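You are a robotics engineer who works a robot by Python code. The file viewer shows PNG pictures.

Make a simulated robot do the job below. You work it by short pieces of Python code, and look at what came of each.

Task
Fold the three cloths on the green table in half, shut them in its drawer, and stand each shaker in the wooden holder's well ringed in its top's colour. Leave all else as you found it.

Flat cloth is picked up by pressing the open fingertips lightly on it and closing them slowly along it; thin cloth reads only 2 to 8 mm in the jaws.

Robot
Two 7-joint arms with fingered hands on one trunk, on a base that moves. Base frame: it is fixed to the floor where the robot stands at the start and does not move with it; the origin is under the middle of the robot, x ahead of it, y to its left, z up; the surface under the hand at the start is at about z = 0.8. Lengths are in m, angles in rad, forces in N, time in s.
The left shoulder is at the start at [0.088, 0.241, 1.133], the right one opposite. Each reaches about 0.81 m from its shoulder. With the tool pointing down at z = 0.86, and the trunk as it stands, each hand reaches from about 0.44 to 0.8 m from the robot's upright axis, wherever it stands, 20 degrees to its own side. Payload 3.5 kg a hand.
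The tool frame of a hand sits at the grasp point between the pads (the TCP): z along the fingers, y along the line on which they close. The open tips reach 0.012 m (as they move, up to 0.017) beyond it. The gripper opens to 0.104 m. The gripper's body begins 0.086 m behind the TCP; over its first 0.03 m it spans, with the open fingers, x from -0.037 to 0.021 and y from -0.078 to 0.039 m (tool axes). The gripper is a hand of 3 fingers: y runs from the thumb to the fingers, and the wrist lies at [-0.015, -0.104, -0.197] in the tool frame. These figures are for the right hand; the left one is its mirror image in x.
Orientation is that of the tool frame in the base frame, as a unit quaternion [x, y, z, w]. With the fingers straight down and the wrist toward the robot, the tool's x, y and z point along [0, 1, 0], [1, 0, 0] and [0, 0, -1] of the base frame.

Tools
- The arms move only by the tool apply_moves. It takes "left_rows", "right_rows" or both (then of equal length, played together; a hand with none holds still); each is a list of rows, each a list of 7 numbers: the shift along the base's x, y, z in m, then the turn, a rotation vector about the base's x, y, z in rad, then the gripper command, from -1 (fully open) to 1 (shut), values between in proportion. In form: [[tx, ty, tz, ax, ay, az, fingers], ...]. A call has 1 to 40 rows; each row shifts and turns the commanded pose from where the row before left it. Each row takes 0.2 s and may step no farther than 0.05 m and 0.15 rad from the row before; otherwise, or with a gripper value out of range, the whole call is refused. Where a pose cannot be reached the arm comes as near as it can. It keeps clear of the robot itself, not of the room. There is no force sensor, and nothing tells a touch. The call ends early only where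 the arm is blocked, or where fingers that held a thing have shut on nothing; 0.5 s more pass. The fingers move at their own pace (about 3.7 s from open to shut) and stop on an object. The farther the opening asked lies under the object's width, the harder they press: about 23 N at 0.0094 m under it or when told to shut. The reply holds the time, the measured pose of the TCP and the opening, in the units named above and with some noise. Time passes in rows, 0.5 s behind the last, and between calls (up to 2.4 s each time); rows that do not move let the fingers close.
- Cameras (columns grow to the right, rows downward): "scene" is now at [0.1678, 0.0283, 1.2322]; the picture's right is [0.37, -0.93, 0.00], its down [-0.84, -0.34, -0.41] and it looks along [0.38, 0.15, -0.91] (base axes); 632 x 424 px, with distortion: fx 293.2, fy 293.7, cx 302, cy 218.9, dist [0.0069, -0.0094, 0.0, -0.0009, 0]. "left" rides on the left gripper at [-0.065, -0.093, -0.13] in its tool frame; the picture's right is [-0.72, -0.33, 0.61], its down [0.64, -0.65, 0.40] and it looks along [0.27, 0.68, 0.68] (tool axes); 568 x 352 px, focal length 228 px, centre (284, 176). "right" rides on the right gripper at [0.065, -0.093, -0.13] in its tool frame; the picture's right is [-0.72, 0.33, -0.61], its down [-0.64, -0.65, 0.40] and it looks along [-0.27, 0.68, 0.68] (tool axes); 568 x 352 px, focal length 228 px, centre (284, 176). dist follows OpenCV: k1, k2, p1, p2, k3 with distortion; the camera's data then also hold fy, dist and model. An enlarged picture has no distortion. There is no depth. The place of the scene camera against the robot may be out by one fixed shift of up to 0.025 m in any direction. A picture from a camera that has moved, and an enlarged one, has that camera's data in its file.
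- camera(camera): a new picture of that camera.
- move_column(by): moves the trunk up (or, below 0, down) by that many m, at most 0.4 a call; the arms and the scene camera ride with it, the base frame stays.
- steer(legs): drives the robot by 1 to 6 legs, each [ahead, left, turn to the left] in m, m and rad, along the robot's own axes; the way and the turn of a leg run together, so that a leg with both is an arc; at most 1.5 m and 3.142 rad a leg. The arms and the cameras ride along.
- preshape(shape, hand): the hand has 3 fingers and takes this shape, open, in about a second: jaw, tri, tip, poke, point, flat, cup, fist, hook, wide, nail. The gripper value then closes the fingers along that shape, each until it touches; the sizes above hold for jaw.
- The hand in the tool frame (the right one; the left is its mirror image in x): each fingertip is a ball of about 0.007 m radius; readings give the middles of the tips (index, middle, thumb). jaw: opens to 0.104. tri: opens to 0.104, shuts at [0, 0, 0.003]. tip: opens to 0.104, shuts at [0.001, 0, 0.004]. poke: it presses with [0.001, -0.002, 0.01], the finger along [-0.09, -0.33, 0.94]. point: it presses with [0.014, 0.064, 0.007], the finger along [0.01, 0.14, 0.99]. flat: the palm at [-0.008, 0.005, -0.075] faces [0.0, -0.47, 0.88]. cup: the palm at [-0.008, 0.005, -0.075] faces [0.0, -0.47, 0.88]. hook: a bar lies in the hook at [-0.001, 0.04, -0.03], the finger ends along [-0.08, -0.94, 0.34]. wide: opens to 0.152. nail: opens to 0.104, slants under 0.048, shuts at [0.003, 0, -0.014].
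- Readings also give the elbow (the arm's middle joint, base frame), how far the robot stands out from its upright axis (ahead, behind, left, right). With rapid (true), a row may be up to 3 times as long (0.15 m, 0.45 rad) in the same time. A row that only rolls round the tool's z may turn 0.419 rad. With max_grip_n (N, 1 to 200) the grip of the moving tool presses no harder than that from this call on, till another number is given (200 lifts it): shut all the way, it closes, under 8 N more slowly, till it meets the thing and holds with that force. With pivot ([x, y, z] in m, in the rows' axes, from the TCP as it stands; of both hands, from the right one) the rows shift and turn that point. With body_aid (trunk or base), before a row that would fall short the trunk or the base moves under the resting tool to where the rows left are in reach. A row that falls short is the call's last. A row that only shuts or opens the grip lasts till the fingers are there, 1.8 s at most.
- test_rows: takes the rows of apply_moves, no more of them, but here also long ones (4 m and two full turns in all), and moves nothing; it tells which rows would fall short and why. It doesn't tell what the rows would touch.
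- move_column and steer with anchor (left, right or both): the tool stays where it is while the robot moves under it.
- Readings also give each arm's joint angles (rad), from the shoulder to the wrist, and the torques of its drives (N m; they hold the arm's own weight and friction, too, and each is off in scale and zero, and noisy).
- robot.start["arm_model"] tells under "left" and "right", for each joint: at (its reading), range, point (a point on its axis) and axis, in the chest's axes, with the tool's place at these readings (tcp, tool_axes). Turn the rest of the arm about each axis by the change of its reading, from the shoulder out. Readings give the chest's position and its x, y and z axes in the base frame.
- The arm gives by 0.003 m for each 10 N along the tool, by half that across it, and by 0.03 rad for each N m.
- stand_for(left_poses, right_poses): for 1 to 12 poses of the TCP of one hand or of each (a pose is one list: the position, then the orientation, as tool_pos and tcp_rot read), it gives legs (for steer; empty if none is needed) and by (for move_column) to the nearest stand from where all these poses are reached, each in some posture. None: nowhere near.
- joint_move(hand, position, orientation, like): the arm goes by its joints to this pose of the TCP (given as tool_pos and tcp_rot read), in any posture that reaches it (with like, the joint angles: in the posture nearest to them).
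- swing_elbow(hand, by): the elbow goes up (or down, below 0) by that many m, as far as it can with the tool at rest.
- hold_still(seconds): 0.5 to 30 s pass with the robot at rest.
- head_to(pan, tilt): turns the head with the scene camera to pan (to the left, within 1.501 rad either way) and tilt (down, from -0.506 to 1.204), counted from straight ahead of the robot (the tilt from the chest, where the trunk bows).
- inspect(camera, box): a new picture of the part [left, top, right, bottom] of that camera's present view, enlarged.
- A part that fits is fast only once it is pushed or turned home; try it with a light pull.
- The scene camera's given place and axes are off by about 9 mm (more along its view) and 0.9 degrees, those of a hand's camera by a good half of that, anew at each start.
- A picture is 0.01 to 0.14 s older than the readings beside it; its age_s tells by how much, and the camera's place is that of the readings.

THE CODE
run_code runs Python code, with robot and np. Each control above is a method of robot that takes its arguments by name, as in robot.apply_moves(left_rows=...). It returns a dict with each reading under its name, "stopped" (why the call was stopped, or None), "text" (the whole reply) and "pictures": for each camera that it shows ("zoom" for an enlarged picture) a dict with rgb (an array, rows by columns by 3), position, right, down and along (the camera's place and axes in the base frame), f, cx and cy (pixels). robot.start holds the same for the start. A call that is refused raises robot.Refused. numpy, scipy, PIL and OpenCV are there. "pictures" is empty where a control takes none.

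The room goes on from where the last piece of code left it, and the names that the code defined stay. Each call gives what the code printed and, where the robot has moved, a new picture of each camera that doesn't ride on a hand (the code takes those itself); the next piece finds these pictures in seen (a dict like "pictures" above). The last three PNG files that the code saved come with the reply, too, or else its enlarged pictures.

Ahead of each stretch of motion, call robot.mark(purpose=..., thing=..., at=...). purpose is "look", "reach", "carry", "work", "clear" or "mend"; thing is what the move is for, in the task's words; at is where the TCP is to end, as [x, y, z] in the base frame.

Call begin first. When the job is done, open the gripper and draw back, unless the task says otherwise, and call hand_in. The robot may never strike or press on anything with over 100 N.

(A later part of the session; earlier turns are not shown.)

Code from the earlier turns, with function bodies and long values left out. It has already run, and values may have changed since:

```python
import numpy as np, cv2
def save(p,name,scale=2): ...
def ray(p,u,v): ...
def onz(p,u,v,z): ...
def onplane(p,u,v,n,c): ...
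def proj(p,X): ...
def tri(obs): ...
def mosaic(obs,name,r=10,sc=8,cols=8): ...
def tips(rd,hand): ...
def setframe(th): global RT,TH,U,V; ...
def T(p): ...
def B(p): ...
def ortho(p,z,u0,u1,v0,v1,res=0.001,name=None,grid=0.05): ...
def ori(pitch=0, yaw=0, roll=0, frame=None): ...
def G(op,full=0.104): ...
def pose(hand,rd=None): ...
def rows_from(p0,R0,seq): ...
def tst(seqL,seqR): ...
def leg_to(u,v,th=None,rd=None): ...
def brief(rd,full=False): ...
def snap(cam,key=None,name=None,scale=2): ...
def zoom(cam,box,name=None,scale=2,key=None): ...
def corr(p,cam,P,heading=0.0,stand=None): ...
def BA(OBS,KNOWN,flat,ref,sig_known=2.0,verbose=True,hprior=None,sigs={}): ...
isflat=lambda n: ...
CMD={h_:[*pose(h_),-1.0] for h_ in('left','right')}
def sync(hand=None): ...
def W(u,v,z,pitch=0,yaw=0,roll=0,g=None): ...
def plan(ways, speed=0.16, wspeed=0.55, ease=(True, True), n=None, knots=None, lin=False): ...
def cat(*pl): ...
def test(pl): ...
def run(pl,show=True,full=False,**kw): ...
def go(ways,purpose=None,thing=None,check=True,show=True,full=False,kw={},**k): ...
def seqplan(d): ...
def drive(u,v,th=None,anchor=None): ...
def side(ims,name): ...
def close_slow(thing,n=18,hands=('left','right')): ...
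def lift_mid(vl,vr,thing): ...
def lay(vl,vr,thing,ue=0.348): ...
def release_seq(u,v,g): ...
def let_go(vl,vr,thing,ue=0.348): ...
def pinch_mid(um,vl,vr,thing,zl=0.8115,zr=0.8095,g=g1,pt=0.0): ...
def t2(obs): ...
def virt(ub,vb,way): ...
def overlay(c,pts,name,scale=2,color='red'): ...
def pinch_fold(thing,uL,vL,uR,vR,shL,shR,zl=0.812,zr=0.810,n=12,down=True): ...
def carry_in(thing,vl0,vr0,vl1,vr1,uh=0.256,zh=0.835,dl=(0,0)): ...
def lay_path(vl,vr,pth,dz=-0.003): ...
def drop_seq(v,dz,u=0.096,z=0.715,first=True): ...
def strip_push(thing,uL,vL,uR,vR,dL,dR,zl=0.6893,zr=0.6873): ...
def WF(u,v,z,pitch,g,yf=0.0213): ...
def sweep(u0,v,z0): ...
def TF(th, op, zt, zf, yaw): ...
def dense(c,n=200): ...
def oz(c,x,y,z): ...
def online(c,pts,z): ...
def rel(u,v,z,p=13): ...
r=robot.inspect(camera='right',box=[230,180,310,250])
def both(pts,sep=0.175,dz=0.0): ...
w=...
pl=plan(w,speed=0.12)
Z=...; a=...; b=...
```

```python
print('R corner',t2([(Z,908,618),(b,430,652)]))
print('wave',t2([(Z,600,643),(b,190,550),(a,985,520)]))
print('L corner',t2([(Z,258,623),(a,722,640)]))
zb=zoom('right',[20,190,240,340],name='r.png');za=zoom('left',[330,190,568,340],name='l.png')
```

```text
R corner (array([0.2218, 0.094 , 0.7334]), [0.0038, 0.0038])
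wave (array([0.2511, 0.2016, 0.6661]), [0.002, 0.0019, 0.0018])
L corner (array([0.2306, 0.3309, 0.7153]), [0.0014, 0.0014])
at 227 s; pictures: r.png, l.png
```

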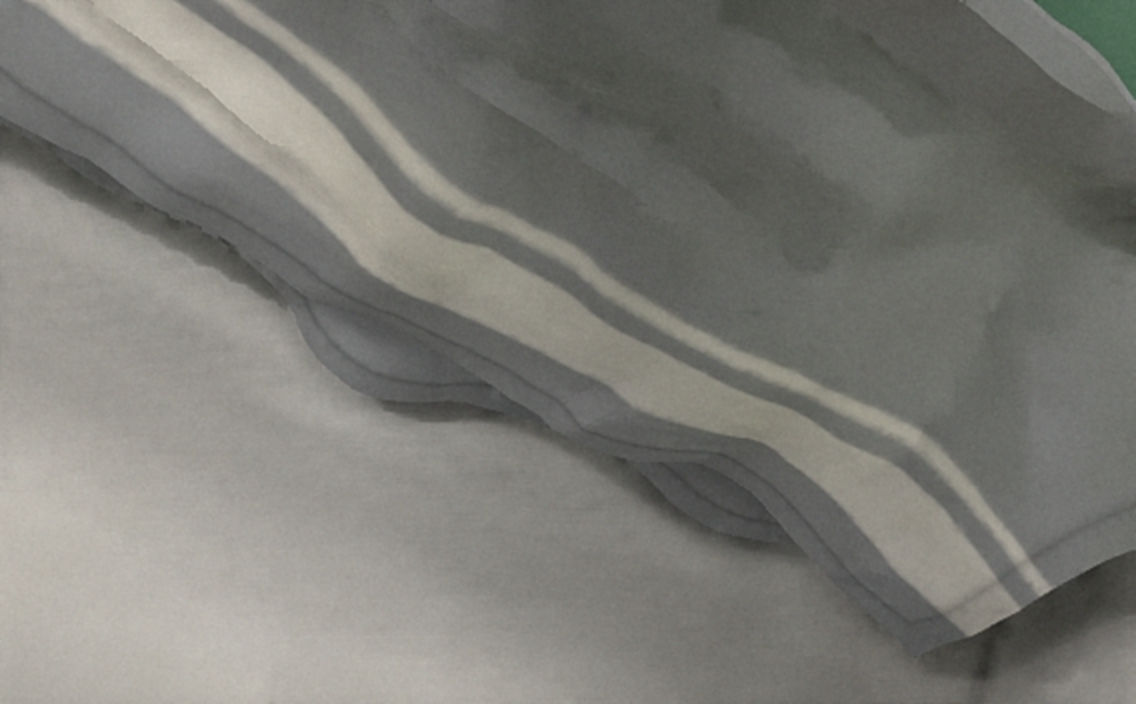

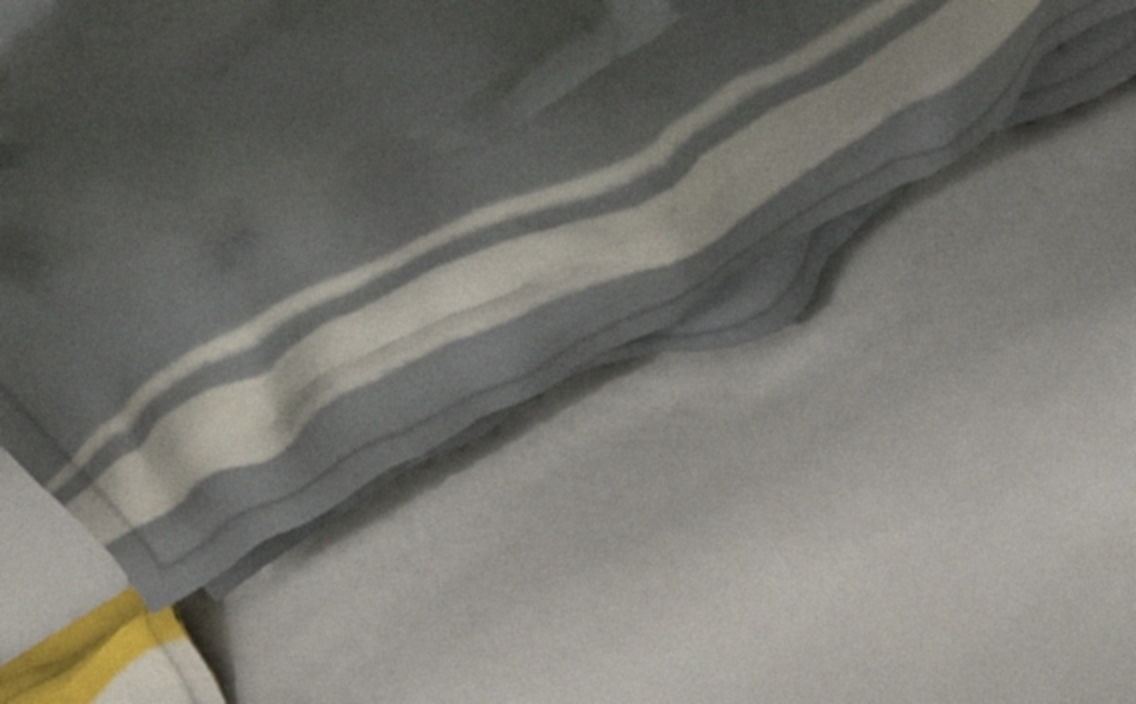

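```python
def lay_and_drop(vl,vr,pth,u,z,dzl=-0.002,speed=0.09):
    pl=plan(lay_path(vl,vr,pth,dz=dzl),speed=speed,ease=(True,False))
    d={'left':pl['left'][1]+drop_seq(vl,dzl,u,z),'right':pl['right'][1]+drop_seq(vr,0,u,z)}
    return seqplan(d)
pl=lay_and_drop(0.298,0.123,[(0.216,0.840,21),(0.194,0.812,18),(0.168,0.778,13),(0.143,0.750,8),(0.123,0.730,3)],0.108,0.715)
if test(pl):
    run(pl,full=True)
    a=snap('left',name='l.png');b=snap('right',name='r.png');Z=zoom('scene',[220,210,420,350],name='z.png')
```

```text
TEST 25 rows: every row is in reach
t 232.6 stopped None base uv [-0.336   0.2368] hd-TH -0.0060 chest [-0.2668  0.2347  1.1358] out [0.56, 0.24, 0.41, 0.45]
  left [0.1704 0.2995 0.8611] yaw,roll,pitch [-0.  -0.2  4.7] open 0.0274 elbow [-0.0163  0.5725  0.96  ] q [1.077, 0.415, -1.126, 2.066, 0.325, -1.744, 1.206] tq [14.63, 0.2, 7.3, 3.36, -0.68, 0.44, 0.04]
     tips [[-0.0058, 0.0212, 0.004], [0.0115, 0.0206, 0.0042], [0.0004, -0.0214, 0.0029]] [0.1918 0.2937 0.8589 0.1912 0.311  0.8586 0.1493 0.2999 0.8564]
  right [0.1699 0.1247 0.8618] yaw,roll,pitch [-0.  -0.2  4.7] open 0.028 elbow [-0.0359 -0.142   0.964 ] q [1.044, 0.548, -1.07, 2.138, 0.367, -1.695, 1.159] tq [9.68, 0.42, 5.03, 2.33, -0.84, 0.44, 0.02]
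     tips [[0.0063, 0.0208, 0.004], [-0.011, 0.0211, 0.0041], [0.0006, -0.0225, 0.0025]] [0.191  0.1309 0.8595 0.1913 0.1136 0.8595 0.1477 0.1252 0.8574]
at 233 s; pictures: scene, l.png, r.png, z.png
```

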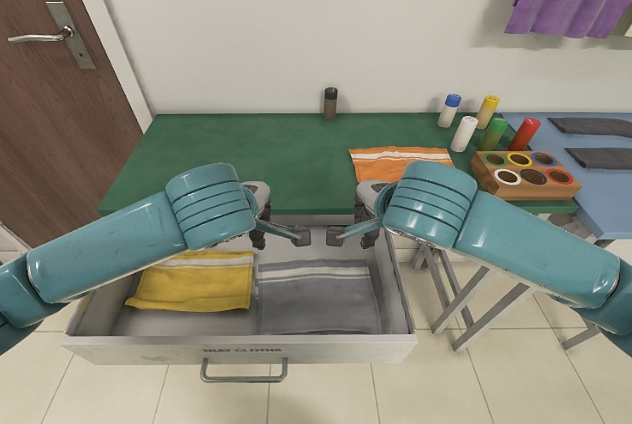

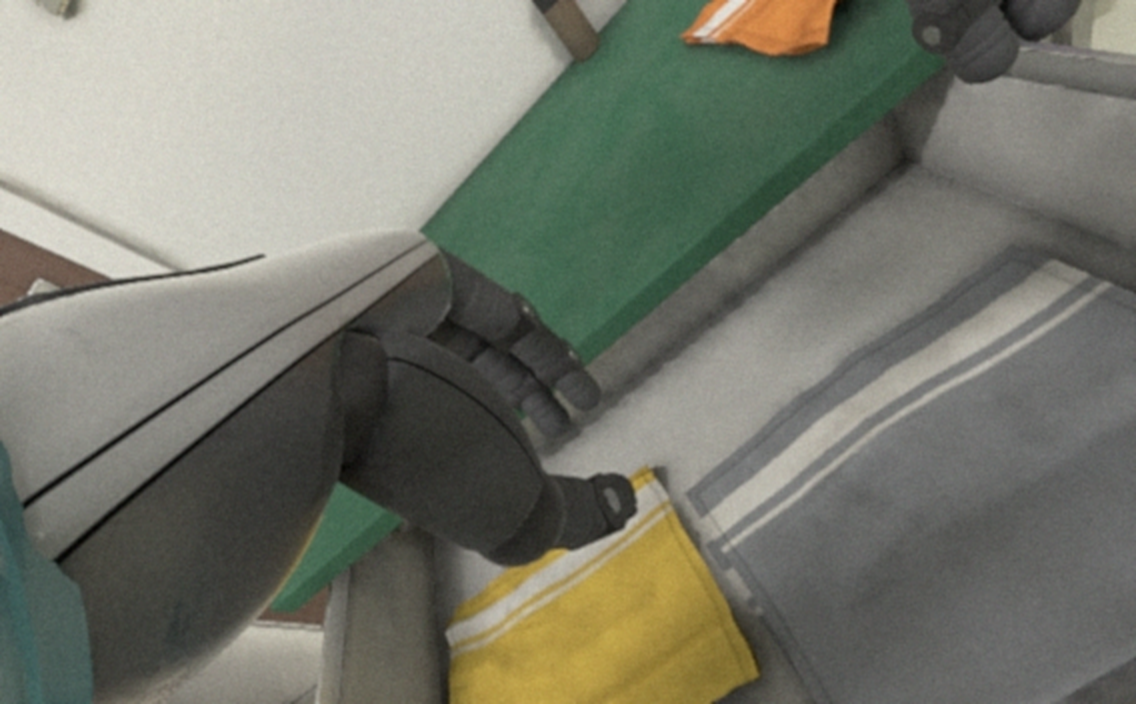

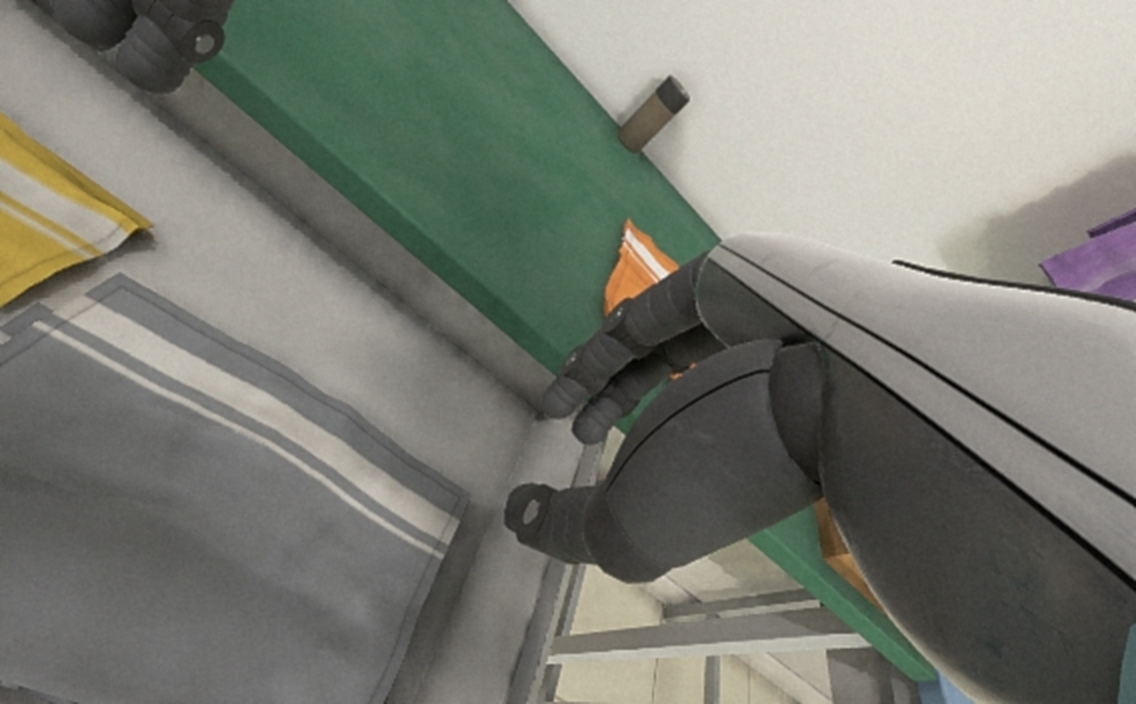

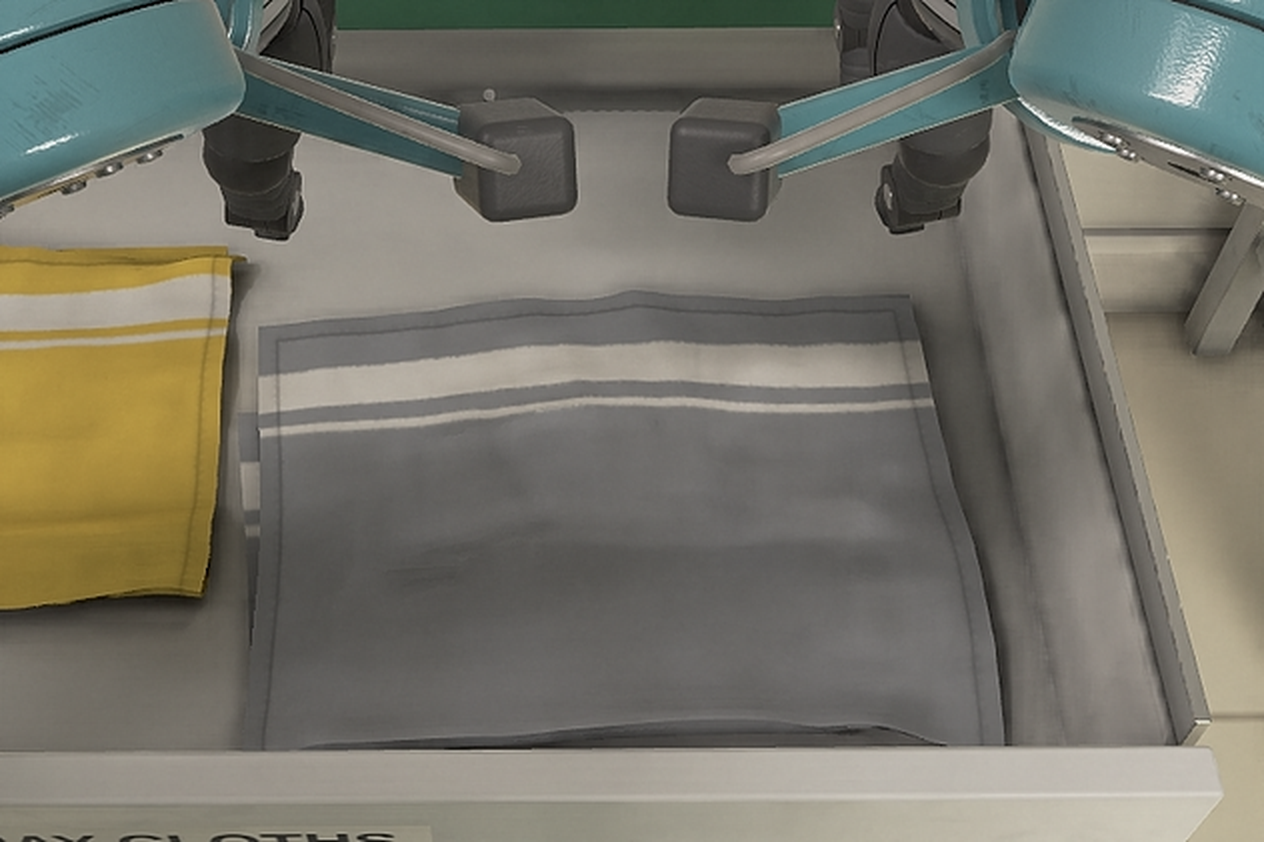

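```python
print('top L',oz(Z,259,327,0.676),oz(b,120,273,0.676),'top R',oz(Z,909,295,0.676),oz(b,469,494,0.676),'mid',oz(Z,640,291,0.676))
print('low L',oz(Z,238,413,0.675),oz(b,37,304,0.675))
print('fold',oz(Z,600,726,0.69),oz(Z,850,726,0.69),oz(Z,320,746,0.69))
I=ortho(Z,0.676,0.03,0.30,0.04,0.38,res=0.0004,name='o.png',grid=0.02)
zb=zoom('right',[140,200,280,352],name='r.png')
```

```text
top L [0.2261 0.3339 0.676 ] [0.224  0.3314 0.676 ] top R [0.2398 0.0835 0.676 ] [0.2365 0.0821 0.676 ] mid [0.242  0.1876 0.676 ]
low L [0.1895 0.3382 0.675 ] [0.1863 0.3364 0.675 ]
fold [0.0679 0.2092 0.69  ] [0.0677 0.1301 0.69  ] [0.0619 0.2974 0.69  ]
at 233 s; pictures: o.png, r.png
```

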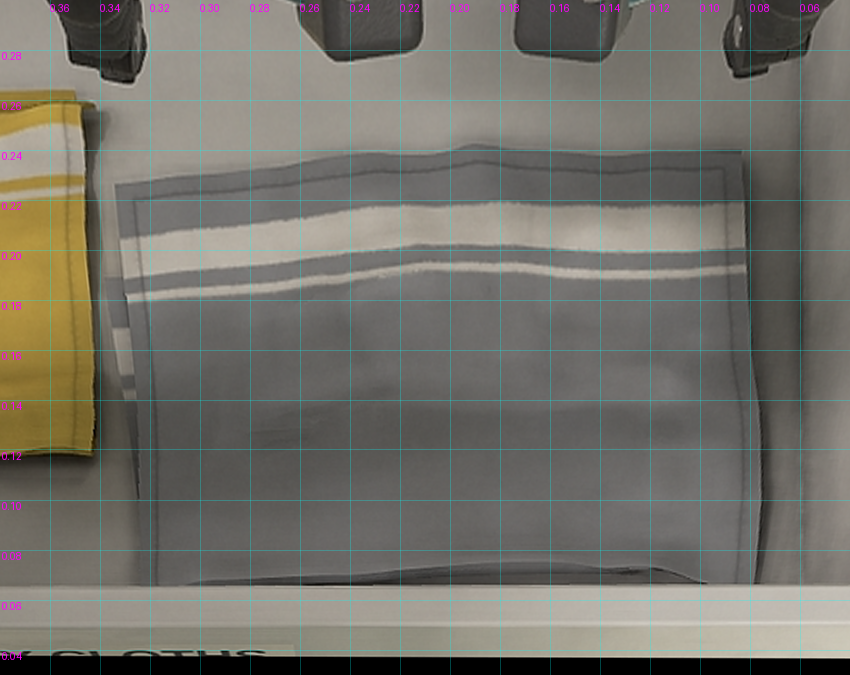

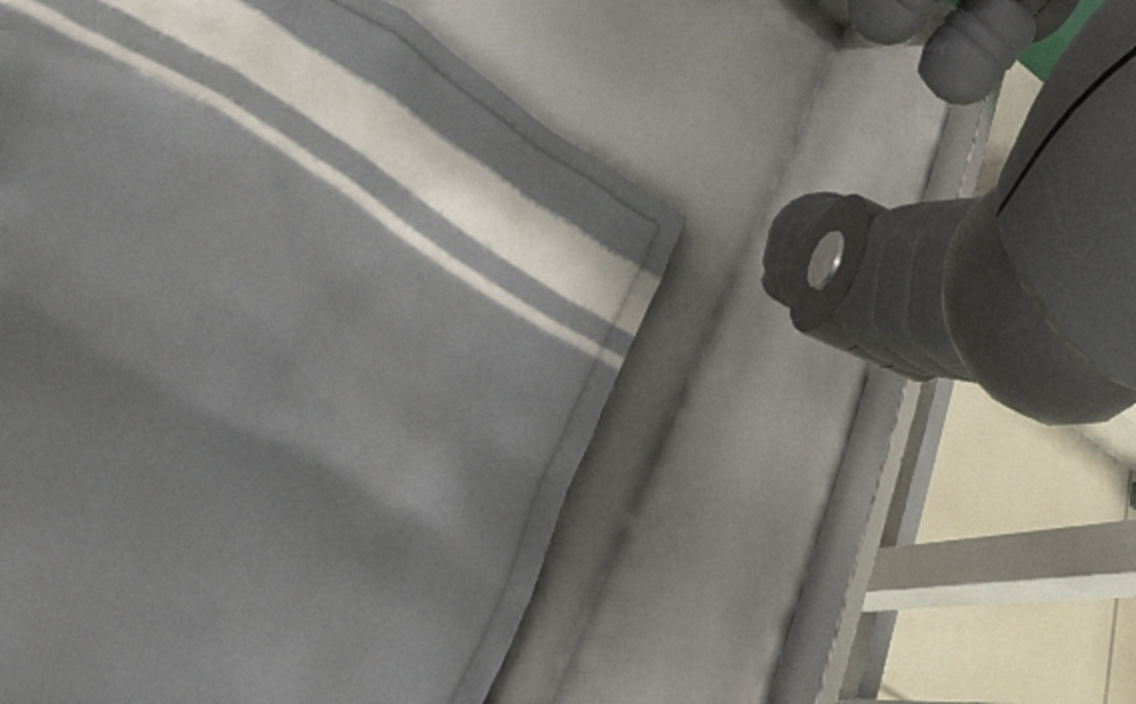

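```python
vl,vr=0.315,0.104
for umin,p in [(0.03,0),(0.03,-8),(0.045,0),(0.045,-8)]:
    w=dict(left=[W(0.2,vl,0.69),W(0.12,vl,0.79),W(umin+0.02,vl,0.815,p),W(umin,vl,0.80,p),W(0.11,vl,0.765),W(0.165,vl,0.705)],right=[W(0.21,vr,0.69),W(0.12,vr,0.79),W(umin+0.02,vr,0.815,p),W(umin,vr,0.80,p),W(0.11,vr,0.765),W(0.165,vr,0.705)])
    print(umin,p);test(plan(w,speed=0.2))
print([ (j['range']) for j in robot.start['arm_model']['left']['joints']] if 'joints' in robot.start['arm_model']['left'] else robot.start['arm_model']['left'])
```

```text
0.03 0
TEST 18 rows: every row is in reach
0.03 -8
TEST 18 rows: every row is in reach
0.045 0
TEST 17 rows: every row is in reach
0.045 -8
TEST 17 rows: every row is in reach
{'at': [-0.01518, 1.02678, 0.48415, 2.35986, 1.01683, -1.5303, 0.45117], 'range': [[-1.15192, 2.96706], [-0.40143, 2.56563], [-2.56563, 2.56563], [0.03491, 2.51327], [-2.86234, 2.86234], [-2.00713, 2.00713], [-3.00197, 3.00197]], 'point': [[0.02, 0.1735, 0.0], [0.02, 0.2405, 0.0], [0.0193, 0.3179, -0.0468], [0.0432, 0.5055, -0.145], [0.1177, 0.4888, -0.0908], [0.2375, 0.4059, 0.0301], [0.2783, 0.4059, -0.0069]], 'axis': [[0.0, -1.0, 0.0], [0.9999, 0.0, -0.0152], [0.0079, -0.8557, 0.5175], [0.4539, -0.458, -0.7643], [-0.6333, 0.4375, -0.6383], [-0.2943, -0.899, -0.3242], [-0.7408, 0.0003, 0.6717]], 'slides': [False, False, False, False, False, False, False], 'tcp': [0.3771, 0.3908, -0.1441], 'tool_axes': [[0.0016, 1.0, 0.0013], [0.9823, -0.0018, 0.1874], [0.1874, 0.001, -0.9823]]}
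at 233 s; pictures: scene
```

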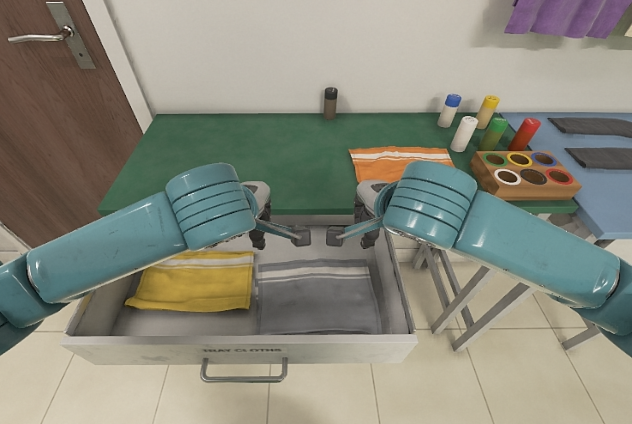

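```python
g_=CMD['left'][2]
go(dict(left=[W(0.190,0.311,0.80,2,g=g_),W(0.2015,0.315,0.73,0,g=g_),W(0.2015,0.315,0.696,0,g=g_)],right=[W(0.196,0.110,0.80,2,g=g_),W(0.212,0.104,0.73,0,g=g_),W(0.212,0.104,0.694,0,g=g_)]),'mend','grey cloth',speed=0.13,full=True)
a=zoom('left',[220,130,420,290],name='l.png');b=zoom('right',[150,130,350,290],name='r.png');Z=zoom('scene',[220,210,420,350],name='z.png')
```

```text
TEST 9 rows: every row is in reach
t 234.8 stopped None base uv [-0.336   0.2368] hd-TH -0.0060 chest [-0.2668  0.2347  1.1359] out [0.61, 0.24, 0.4, 0.44]
  left [0.2021 0.3168 0.696 ] yaw,roll,pitch [0.  0.1 0.1] open 0.0272 elbow [-0.0519  0.5676  0.919 ] q [0.895, 0.4, -1.213, 1.616, 0.197, -1.267, 1.178] tq [14.62, 0.29, 7.23, 4.4, -0.53, 0.32, 0.01]
     tips [[-0.0058, 0.0212, 0.004], [0.0115, 0.0206, 0.0042], [0.0004, -0.0214, 0.0029]] [0.2233 0.311  0.692  0.2227 0.3283 0.6918 0.1807 0.3172 0.6931]
  right [0.2118 0.1051 0.6942] yaw,roll,pitch [ 0.1 -0.2  0. ] open 0.028 elbow [-0.065  -0.1274  0.924 ] q [0.873, 0.499, -1.154, 1.63, 0.246, -1.192, 1.1] tq [9.45, 0.4, 4.58, 3.55, -0.61, 0.36, 0.07]
     tips [[0.0063, 0.0208, 0.004], [-0.011, 0.0211, 0.0041], [0.0006, -0.0225, 0.0025]] [0.2326 0.1115 0.6902 0.2329 0.0942 0.6901 0.1893 0.1057 0.6917]
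at 235 s; pictures: scene, l.png, r.png, z.png
```

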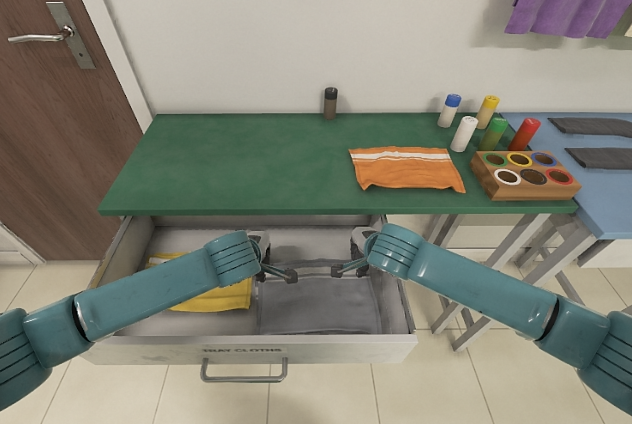

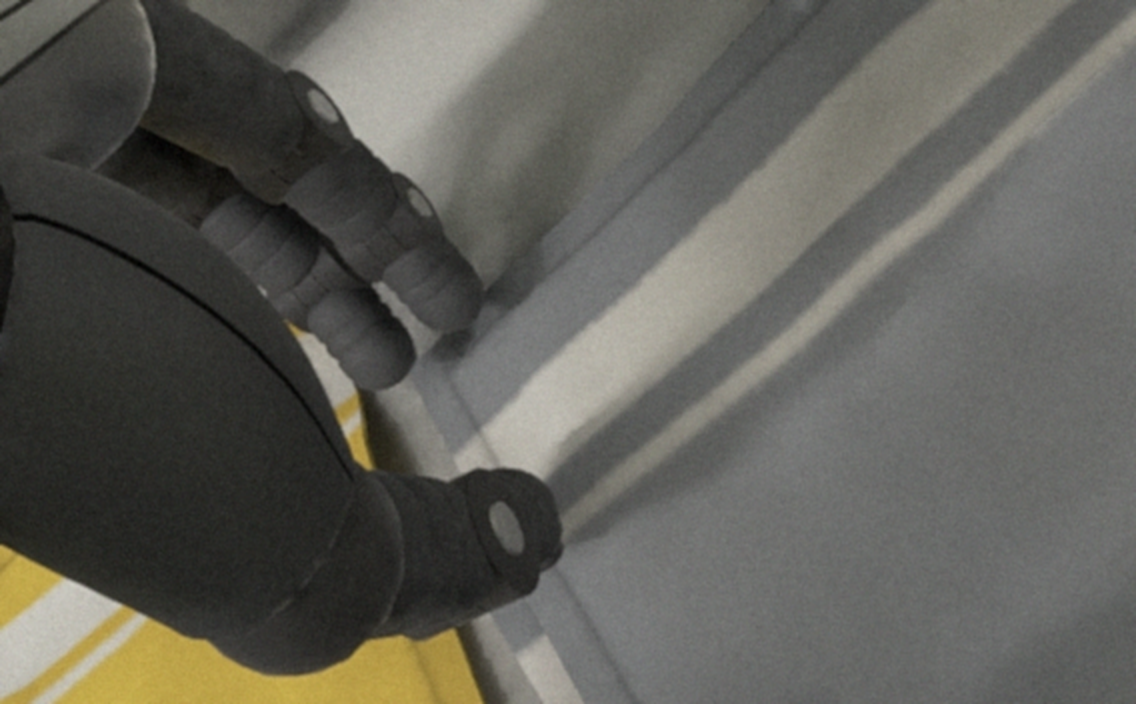

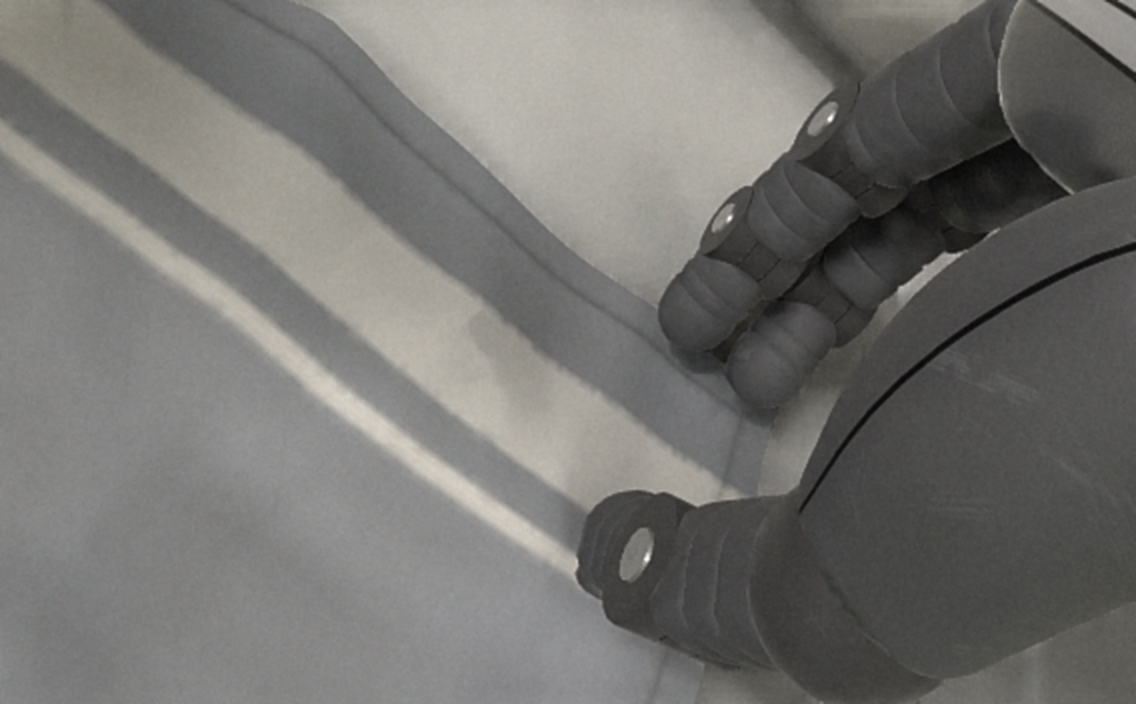

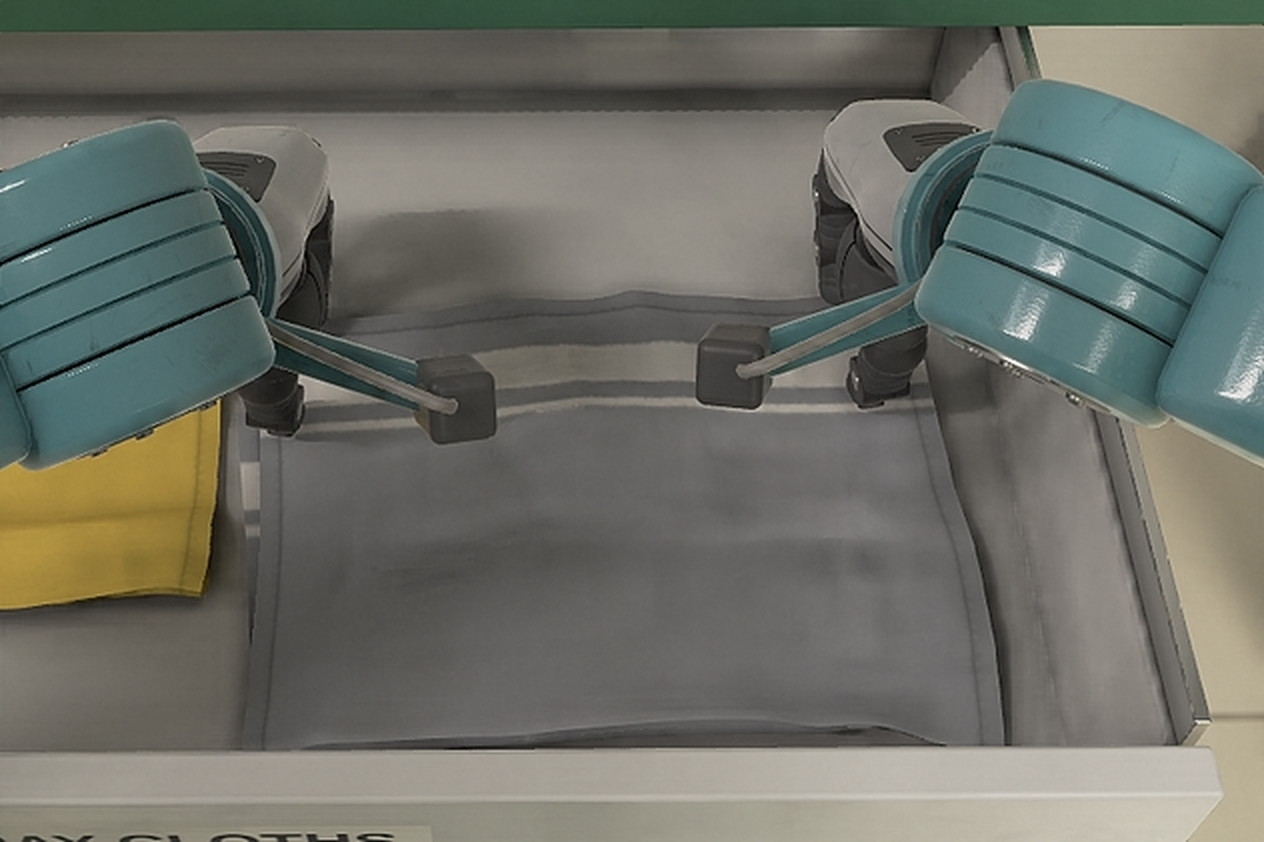

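```python
print('L corner',oz(a,408,368,0.675),'edge',oz(a,500,280,0.675),oz(a,545,232,0.675),'low stripe',oz(a,517,652,0.675))
print('R corner',oz(b,775,410,0.675),'edge',oz(b,655,305,0.675),'side',oz(b,757,490,0.675))
```

```text
L corner [0.2273 0.3314 0.675 ] edge [0.2299 0.3053 0.675 ] [0.232  0.2925 0.675 ] low stripe [0.1685 0.3323 0.675 ]
R corner [0.2382 0.0801 0.675 ] edge [0.2394 0.1131 0.675 ] side [0.2209 0.078  0.675 ]
at 235 s; pictures: none, as the robot has not moved
```

```python
def pinch_flat(uL,vL,uR,vR,zl,zr,sh,n=12):
    gl,gr=CMD['left'][2],CMD['right'][2]
    f=list(np.linspace(0,1,n+1)[1:])+[1,1]
    d={'left':[W(uL,vL,zl+dz,0,g=gl) for dz in(0.006,0.002,0)]+[W(uL+sh*s_,vL,zl,0,g=gl+(1-gl)*s_) for s_ in f],
       'right':[W(uR,vR,zr+dz,0,g=gr) for dz in(0.006,0.002,0)]+[W(uR+sh*s_,vR,zr,0,g=gr+(1-gr)*s_) for s_ in f]}
    pl=seqplan(d)
    if test(pl): return run(pl,full=True)
pinch_flat(0.2025,0.311,0.213,0.103,0.6836,0.6815,-0.008)
a=zoom('left',[220,130,420,290],name='l.png');b=zoom('right',[150,130,350,290],name='r.png');Z=zoom('scene',[220,210,420,350],name='z.png')
```

```text
TEST 17 rows: every row is in reach
t 240.1 stopped None base uv [-0.336   0.2369] hd-TH -0.0060 chest [-0.2673  0.2349  1.1356] out [0.59, 0.24, 0.4, 0.44]
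  left [0.196  0.3115 0.6858] yaw,roll,pitch [ 0.  -0.3  0.2] open 0.0036 elbow [-0.054   0.5646  0.916 ] q [0.887, 0.391, -1.239, 1.604, 0.178, -1.248, 1.21] tq [11.52, 0.59, 4.94, 2.8, -0.09, 0.09, -0.04]
     tips [[-0.0083, 0.0063, 0.0026], [0.0108, 0.0039, 0.0013], [-0.0007, -0.0034, 0.0003]] [0.2023 0.3032 0.6833 0.1999 0.3223 0.6845 0.1926 0.3108 0.6855]
  right [0.2057 0.1053 0.6845] yaw,roll,pitch [0.2 0.  0.2] open 0.0059 elbow [-0.07   -0.1282  0.919 ] q [0.845, 0.501, -1.155, 1.628, 0.216, -1.171, 1.112] tq [7.67, 2.16, 3.82, 2.17, -0.3, -0.42, -0.09]
     tips [[0.0005, 0.0093, 0.0031], [-0.0104, 0.0063, 0.002], [-0.0027, -0.0043, 0.0002]] [0.215  0.1058 0.6814 0.2121 0.0949 0.6825 0.2014 0.1026 0.6843]
at 240 s; pictures: scene, l.png, r.png, z.png
```

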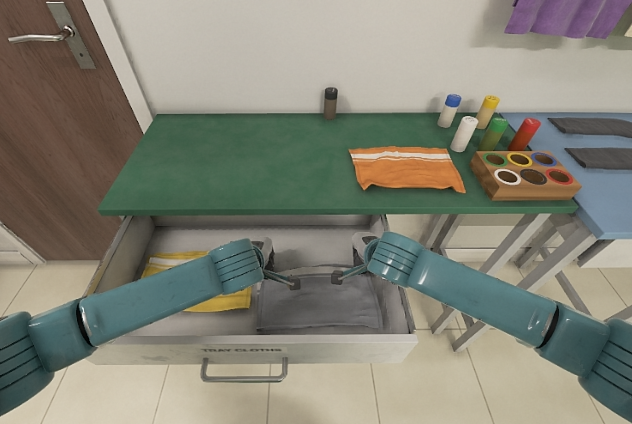

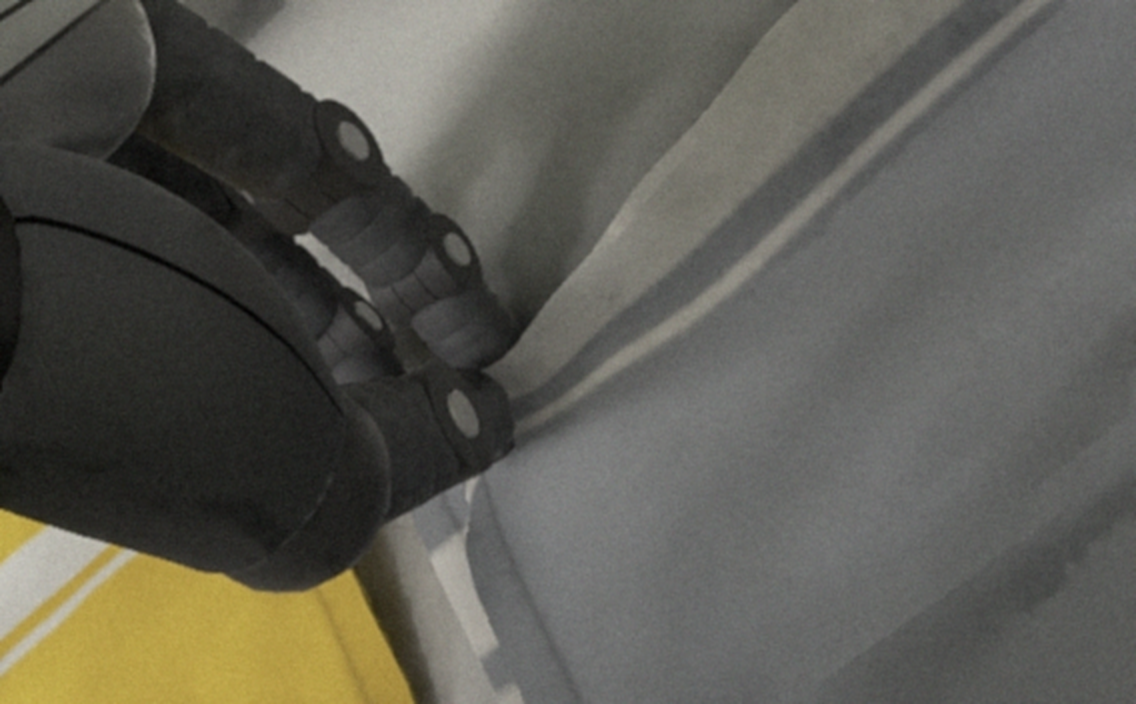

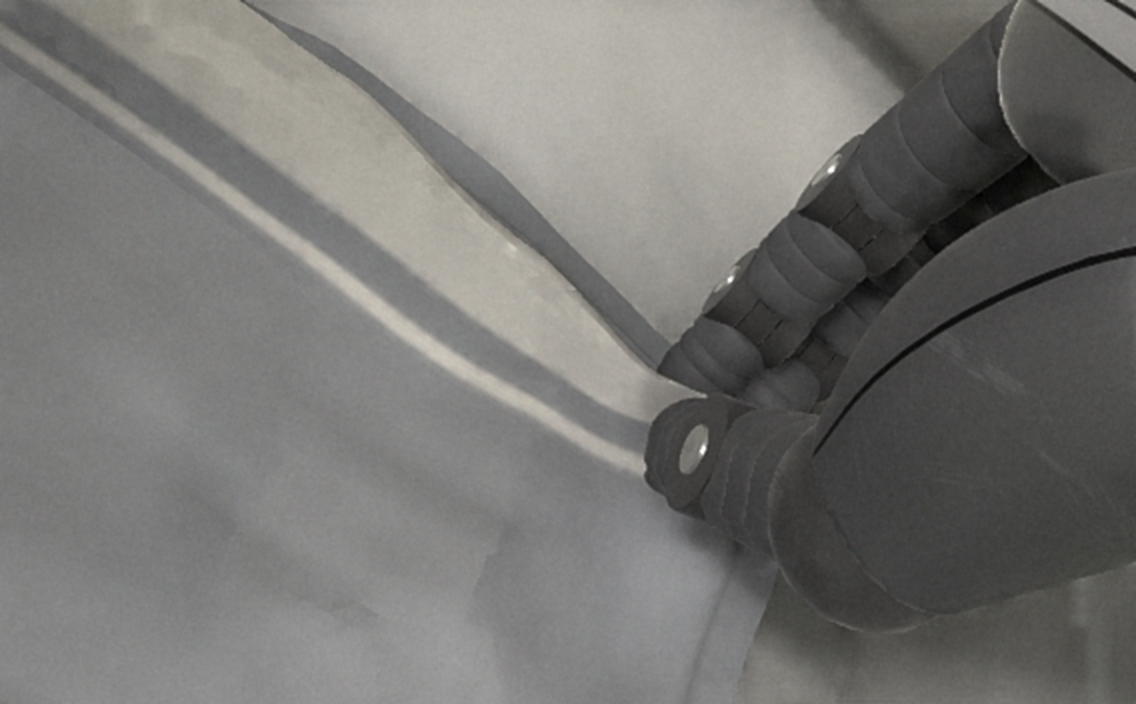

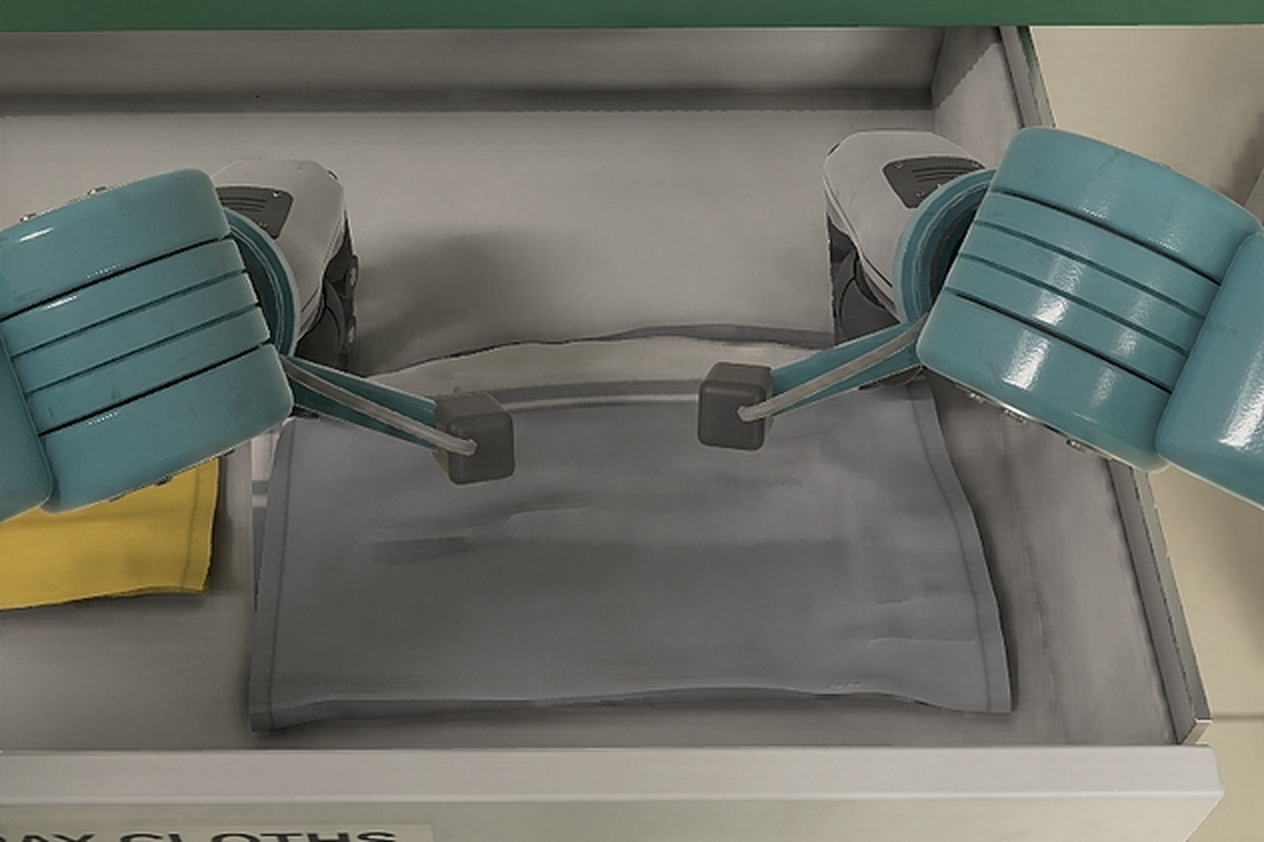

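```python
go(dict(left=[W(0.192,0.311,0.705),W(0.170,0.311,0.738)],right=[W(0.202,0.103,0.704),W(0.179,0.103,0.738)]),'mend','grey cloth',speed=0.07,full=True)
a=snap('left',name='l.png');b=snap('right',name='r.png');Z=zoom('scene',[220,210,420,350],name='z.png')
```

```text
TEST 7 rows: every row is in reach
t 242.1 stopped None base uv [-0.336   0.2368] hd-TH -0.0060 chest [-0.2669  0.2346  1.1361] out [0.56, 0.24, 0.41, 0.45]
  left [0.1709 0.3121 0.738 ] yaw,roll,pitch [ 0.1 -0.2  0. ] open 0.0011 elbow [-0.0543  0.5795  0.923 ] q [0.897, 0.445, -1.199, 1.838, 0.215, -1.443, 1.208] tq [13.91, 1.66, 7.08, 3.24, -0.82, -0.59, -0.15]
     tips [[-0.002, 0.0084, 0.0036], [0.0109, 0.0039, 0.0018], [0.0007, -0.0018, 0.0005]] [0.1793 0.3101 0.7344 0.1748 0.323  0.7362 0.1691 0.3128 0.7375]
  right [0.1792 0.1053 0.7383] yaw,roll,pitch [ 0.1  0.  -0. ] open 0.0059 elbow [-0.0708 -0.1488  0.932 ] q [0.871, 0.576, -1.136, 1.874, 0.269, -1.36, 1.136] tq [9.16, 2.08, 5.14, 2.23, -1.04, -0.41, -0.12]
     tips [[0.0016, 0.0087, 0.003], [-0.0104, 0.0063, 0.002], [-0.0027, -0.0043, 0.0002]] [0.1879 0.1069 0.7353 0.1855 0.0949 0.7363 0.1749 0.1026 0.7381]
at 242 s; pictures: scene, l.png, r.png, z.png
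```

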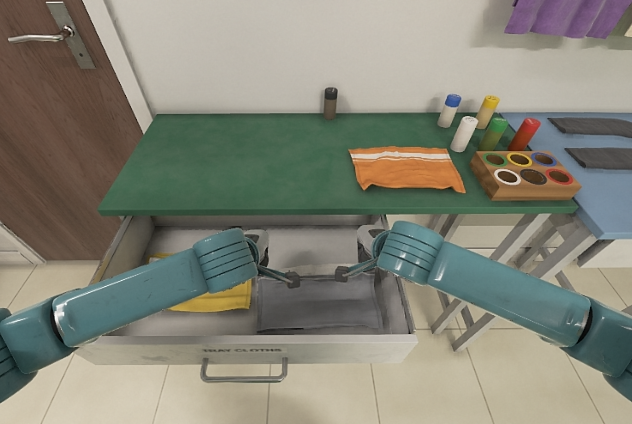

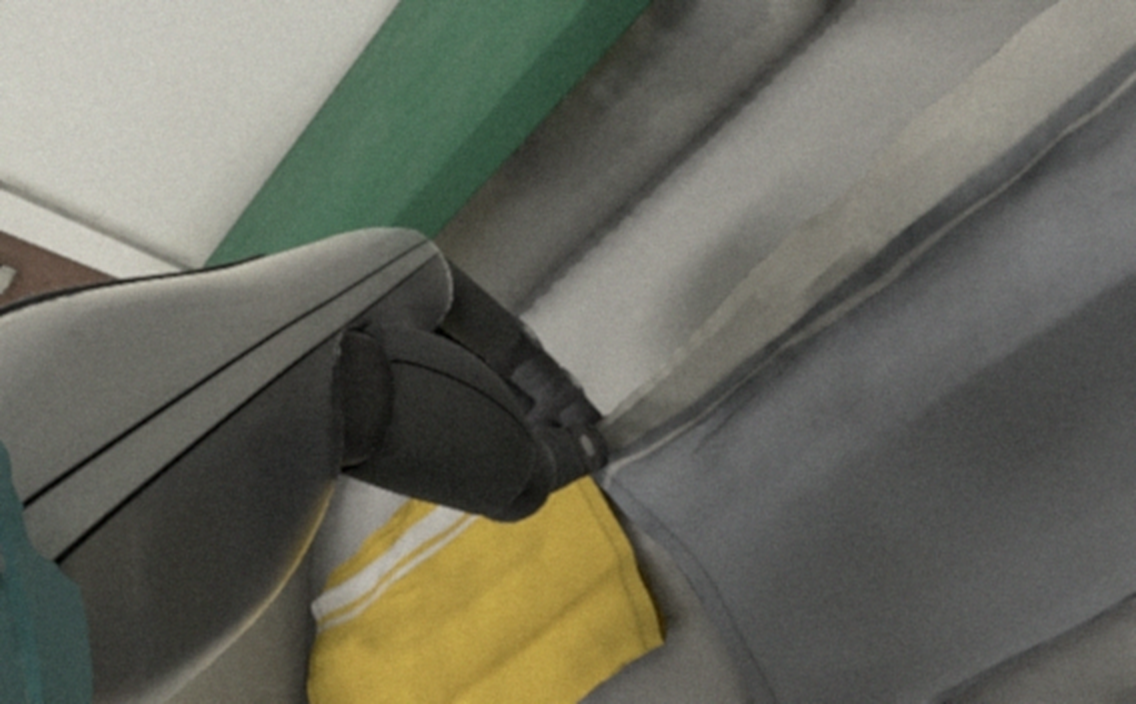

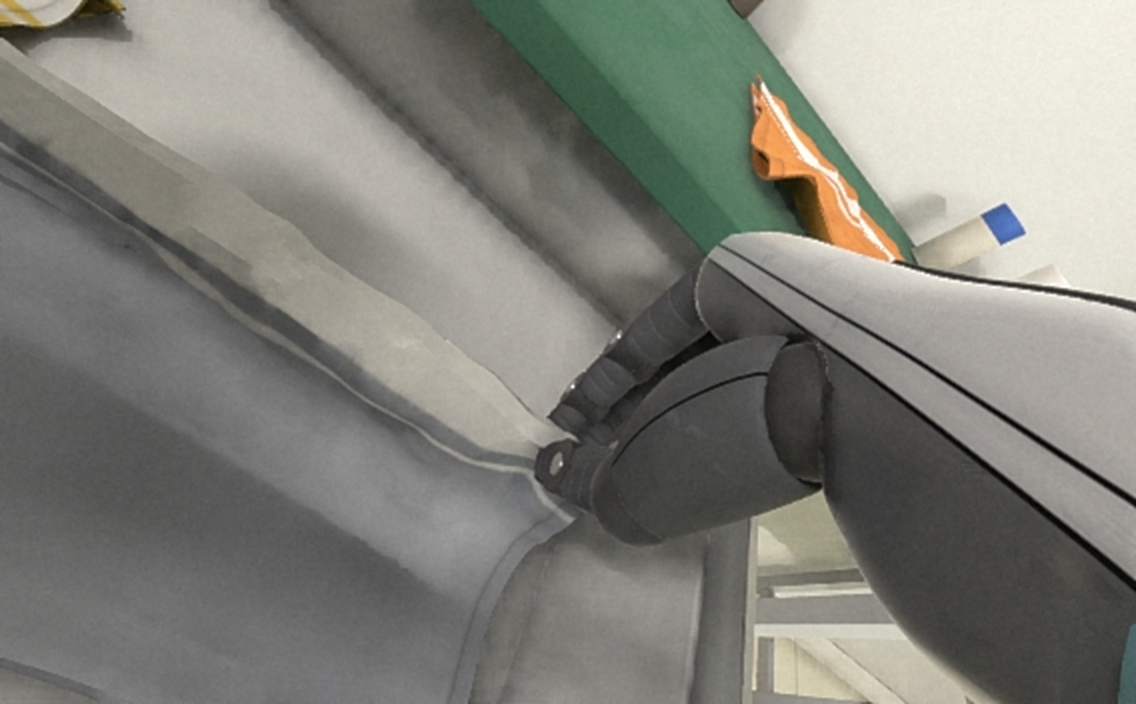

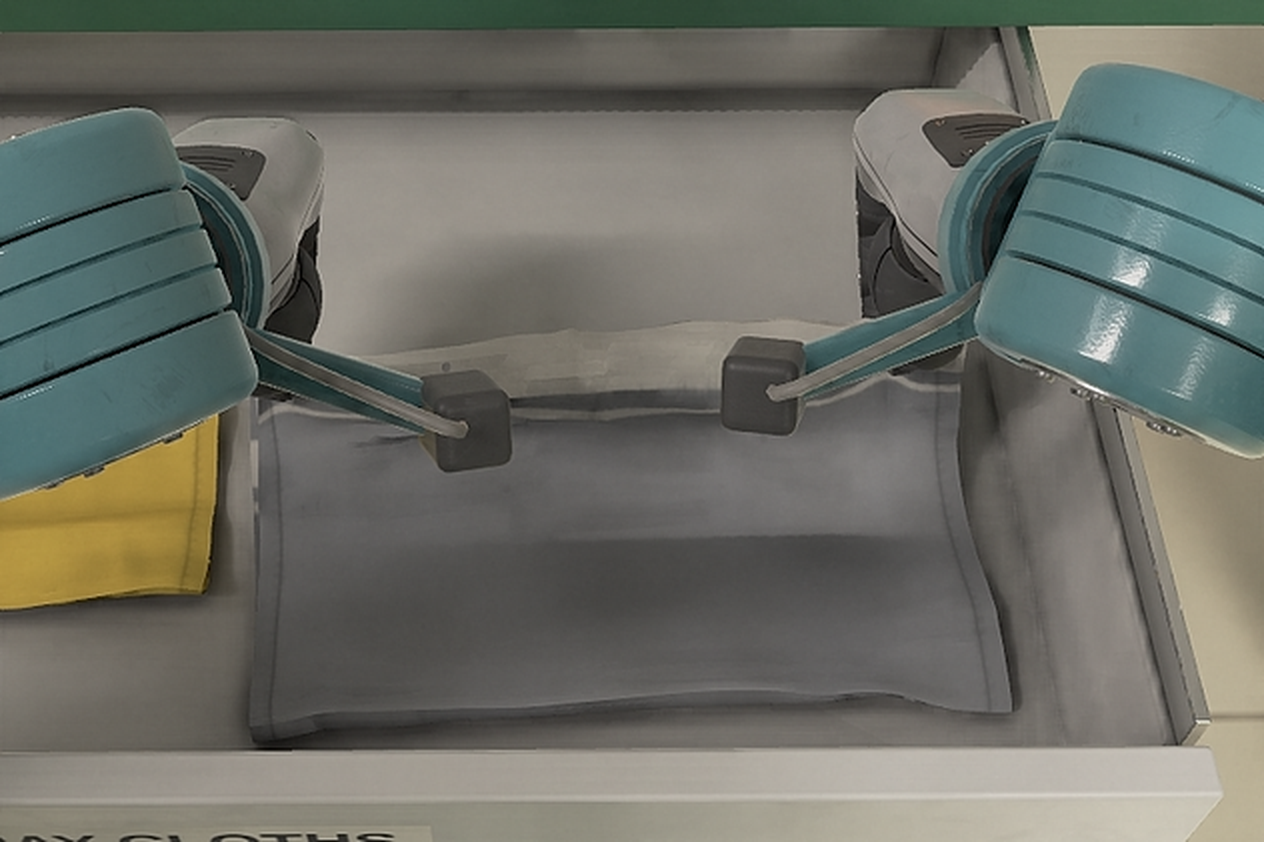

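```python
go(dict(left=[W(0.125,0.312,0.787),W(0.078,0.313,0.820),W(0.047,0.313,0.815),W(0.037,0.313,0.798)],right=[W(0.133,0.104,0.789),W(0.086,0.105,0.822),W(0.054,0.105,0.817),W(0.044,0.105,0.800)]),'mend','grey cloth',speed=0.09,full=True)
a=snap('left',name='l.png');b=snap('right',name='r.png');Z=zoom('scene',[220,210,420,350],name='z.png')
```

```text
TEST 12 rows: every row is in reach
t 244.8 stopped None base uv [-0.336   0.2368] hd-TH -0.0060 chest [-0.2668  0.2346  1.1356] out [0.43, 0.24, 0.43, 0.48]
  left [0.0378 0.314  0.7984] yaw,roll,pitch [ 0.1 -0.1  0.1] open 0.0011 elbow [-0.0768  0.5966  0.912 ] q [0.822, 0.506, -1.297, 2.386, 0.12, -1.89, 1.374] tq [9.73, 2.46, 5.44, 2.93, -0.7, -0.65, -0.16]
     tips [[-0.002, 0.0084, 0.0036], [0.0109, 0.0039, 0.0018], [0.0007, -0.0018, 0.0005]] [0.0462 0.312  0.7948 0.0417 0.3249 0.7966 0.036  0.3147 0.7979]
  right [0.0442 0.1066 0.8006] yaw,roll,pitch [ 0.1 -0.1 -0.1] open 0.0059 elbow [-0.1006 -0.1773  0.93  ] q [0.784, 0.688, -1.208, 2.456, 0.18, -1.78, 1.321] tq [5.89, 2.29, 3.85, 2.61, -1.04, -0.56, -0.07]
     tips [[0.0016, 0.0087, 0.003], [-0.01, 0.0072, 0.002], [-0.0027, -0.0043, 0.0002]] [0.0529 0.1082 0.7976 0.0515 0.0966 0.7986 0.04   0.1038 0.8004]
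at 245 s; pictures: scene, l.png, r.png, z.png
```

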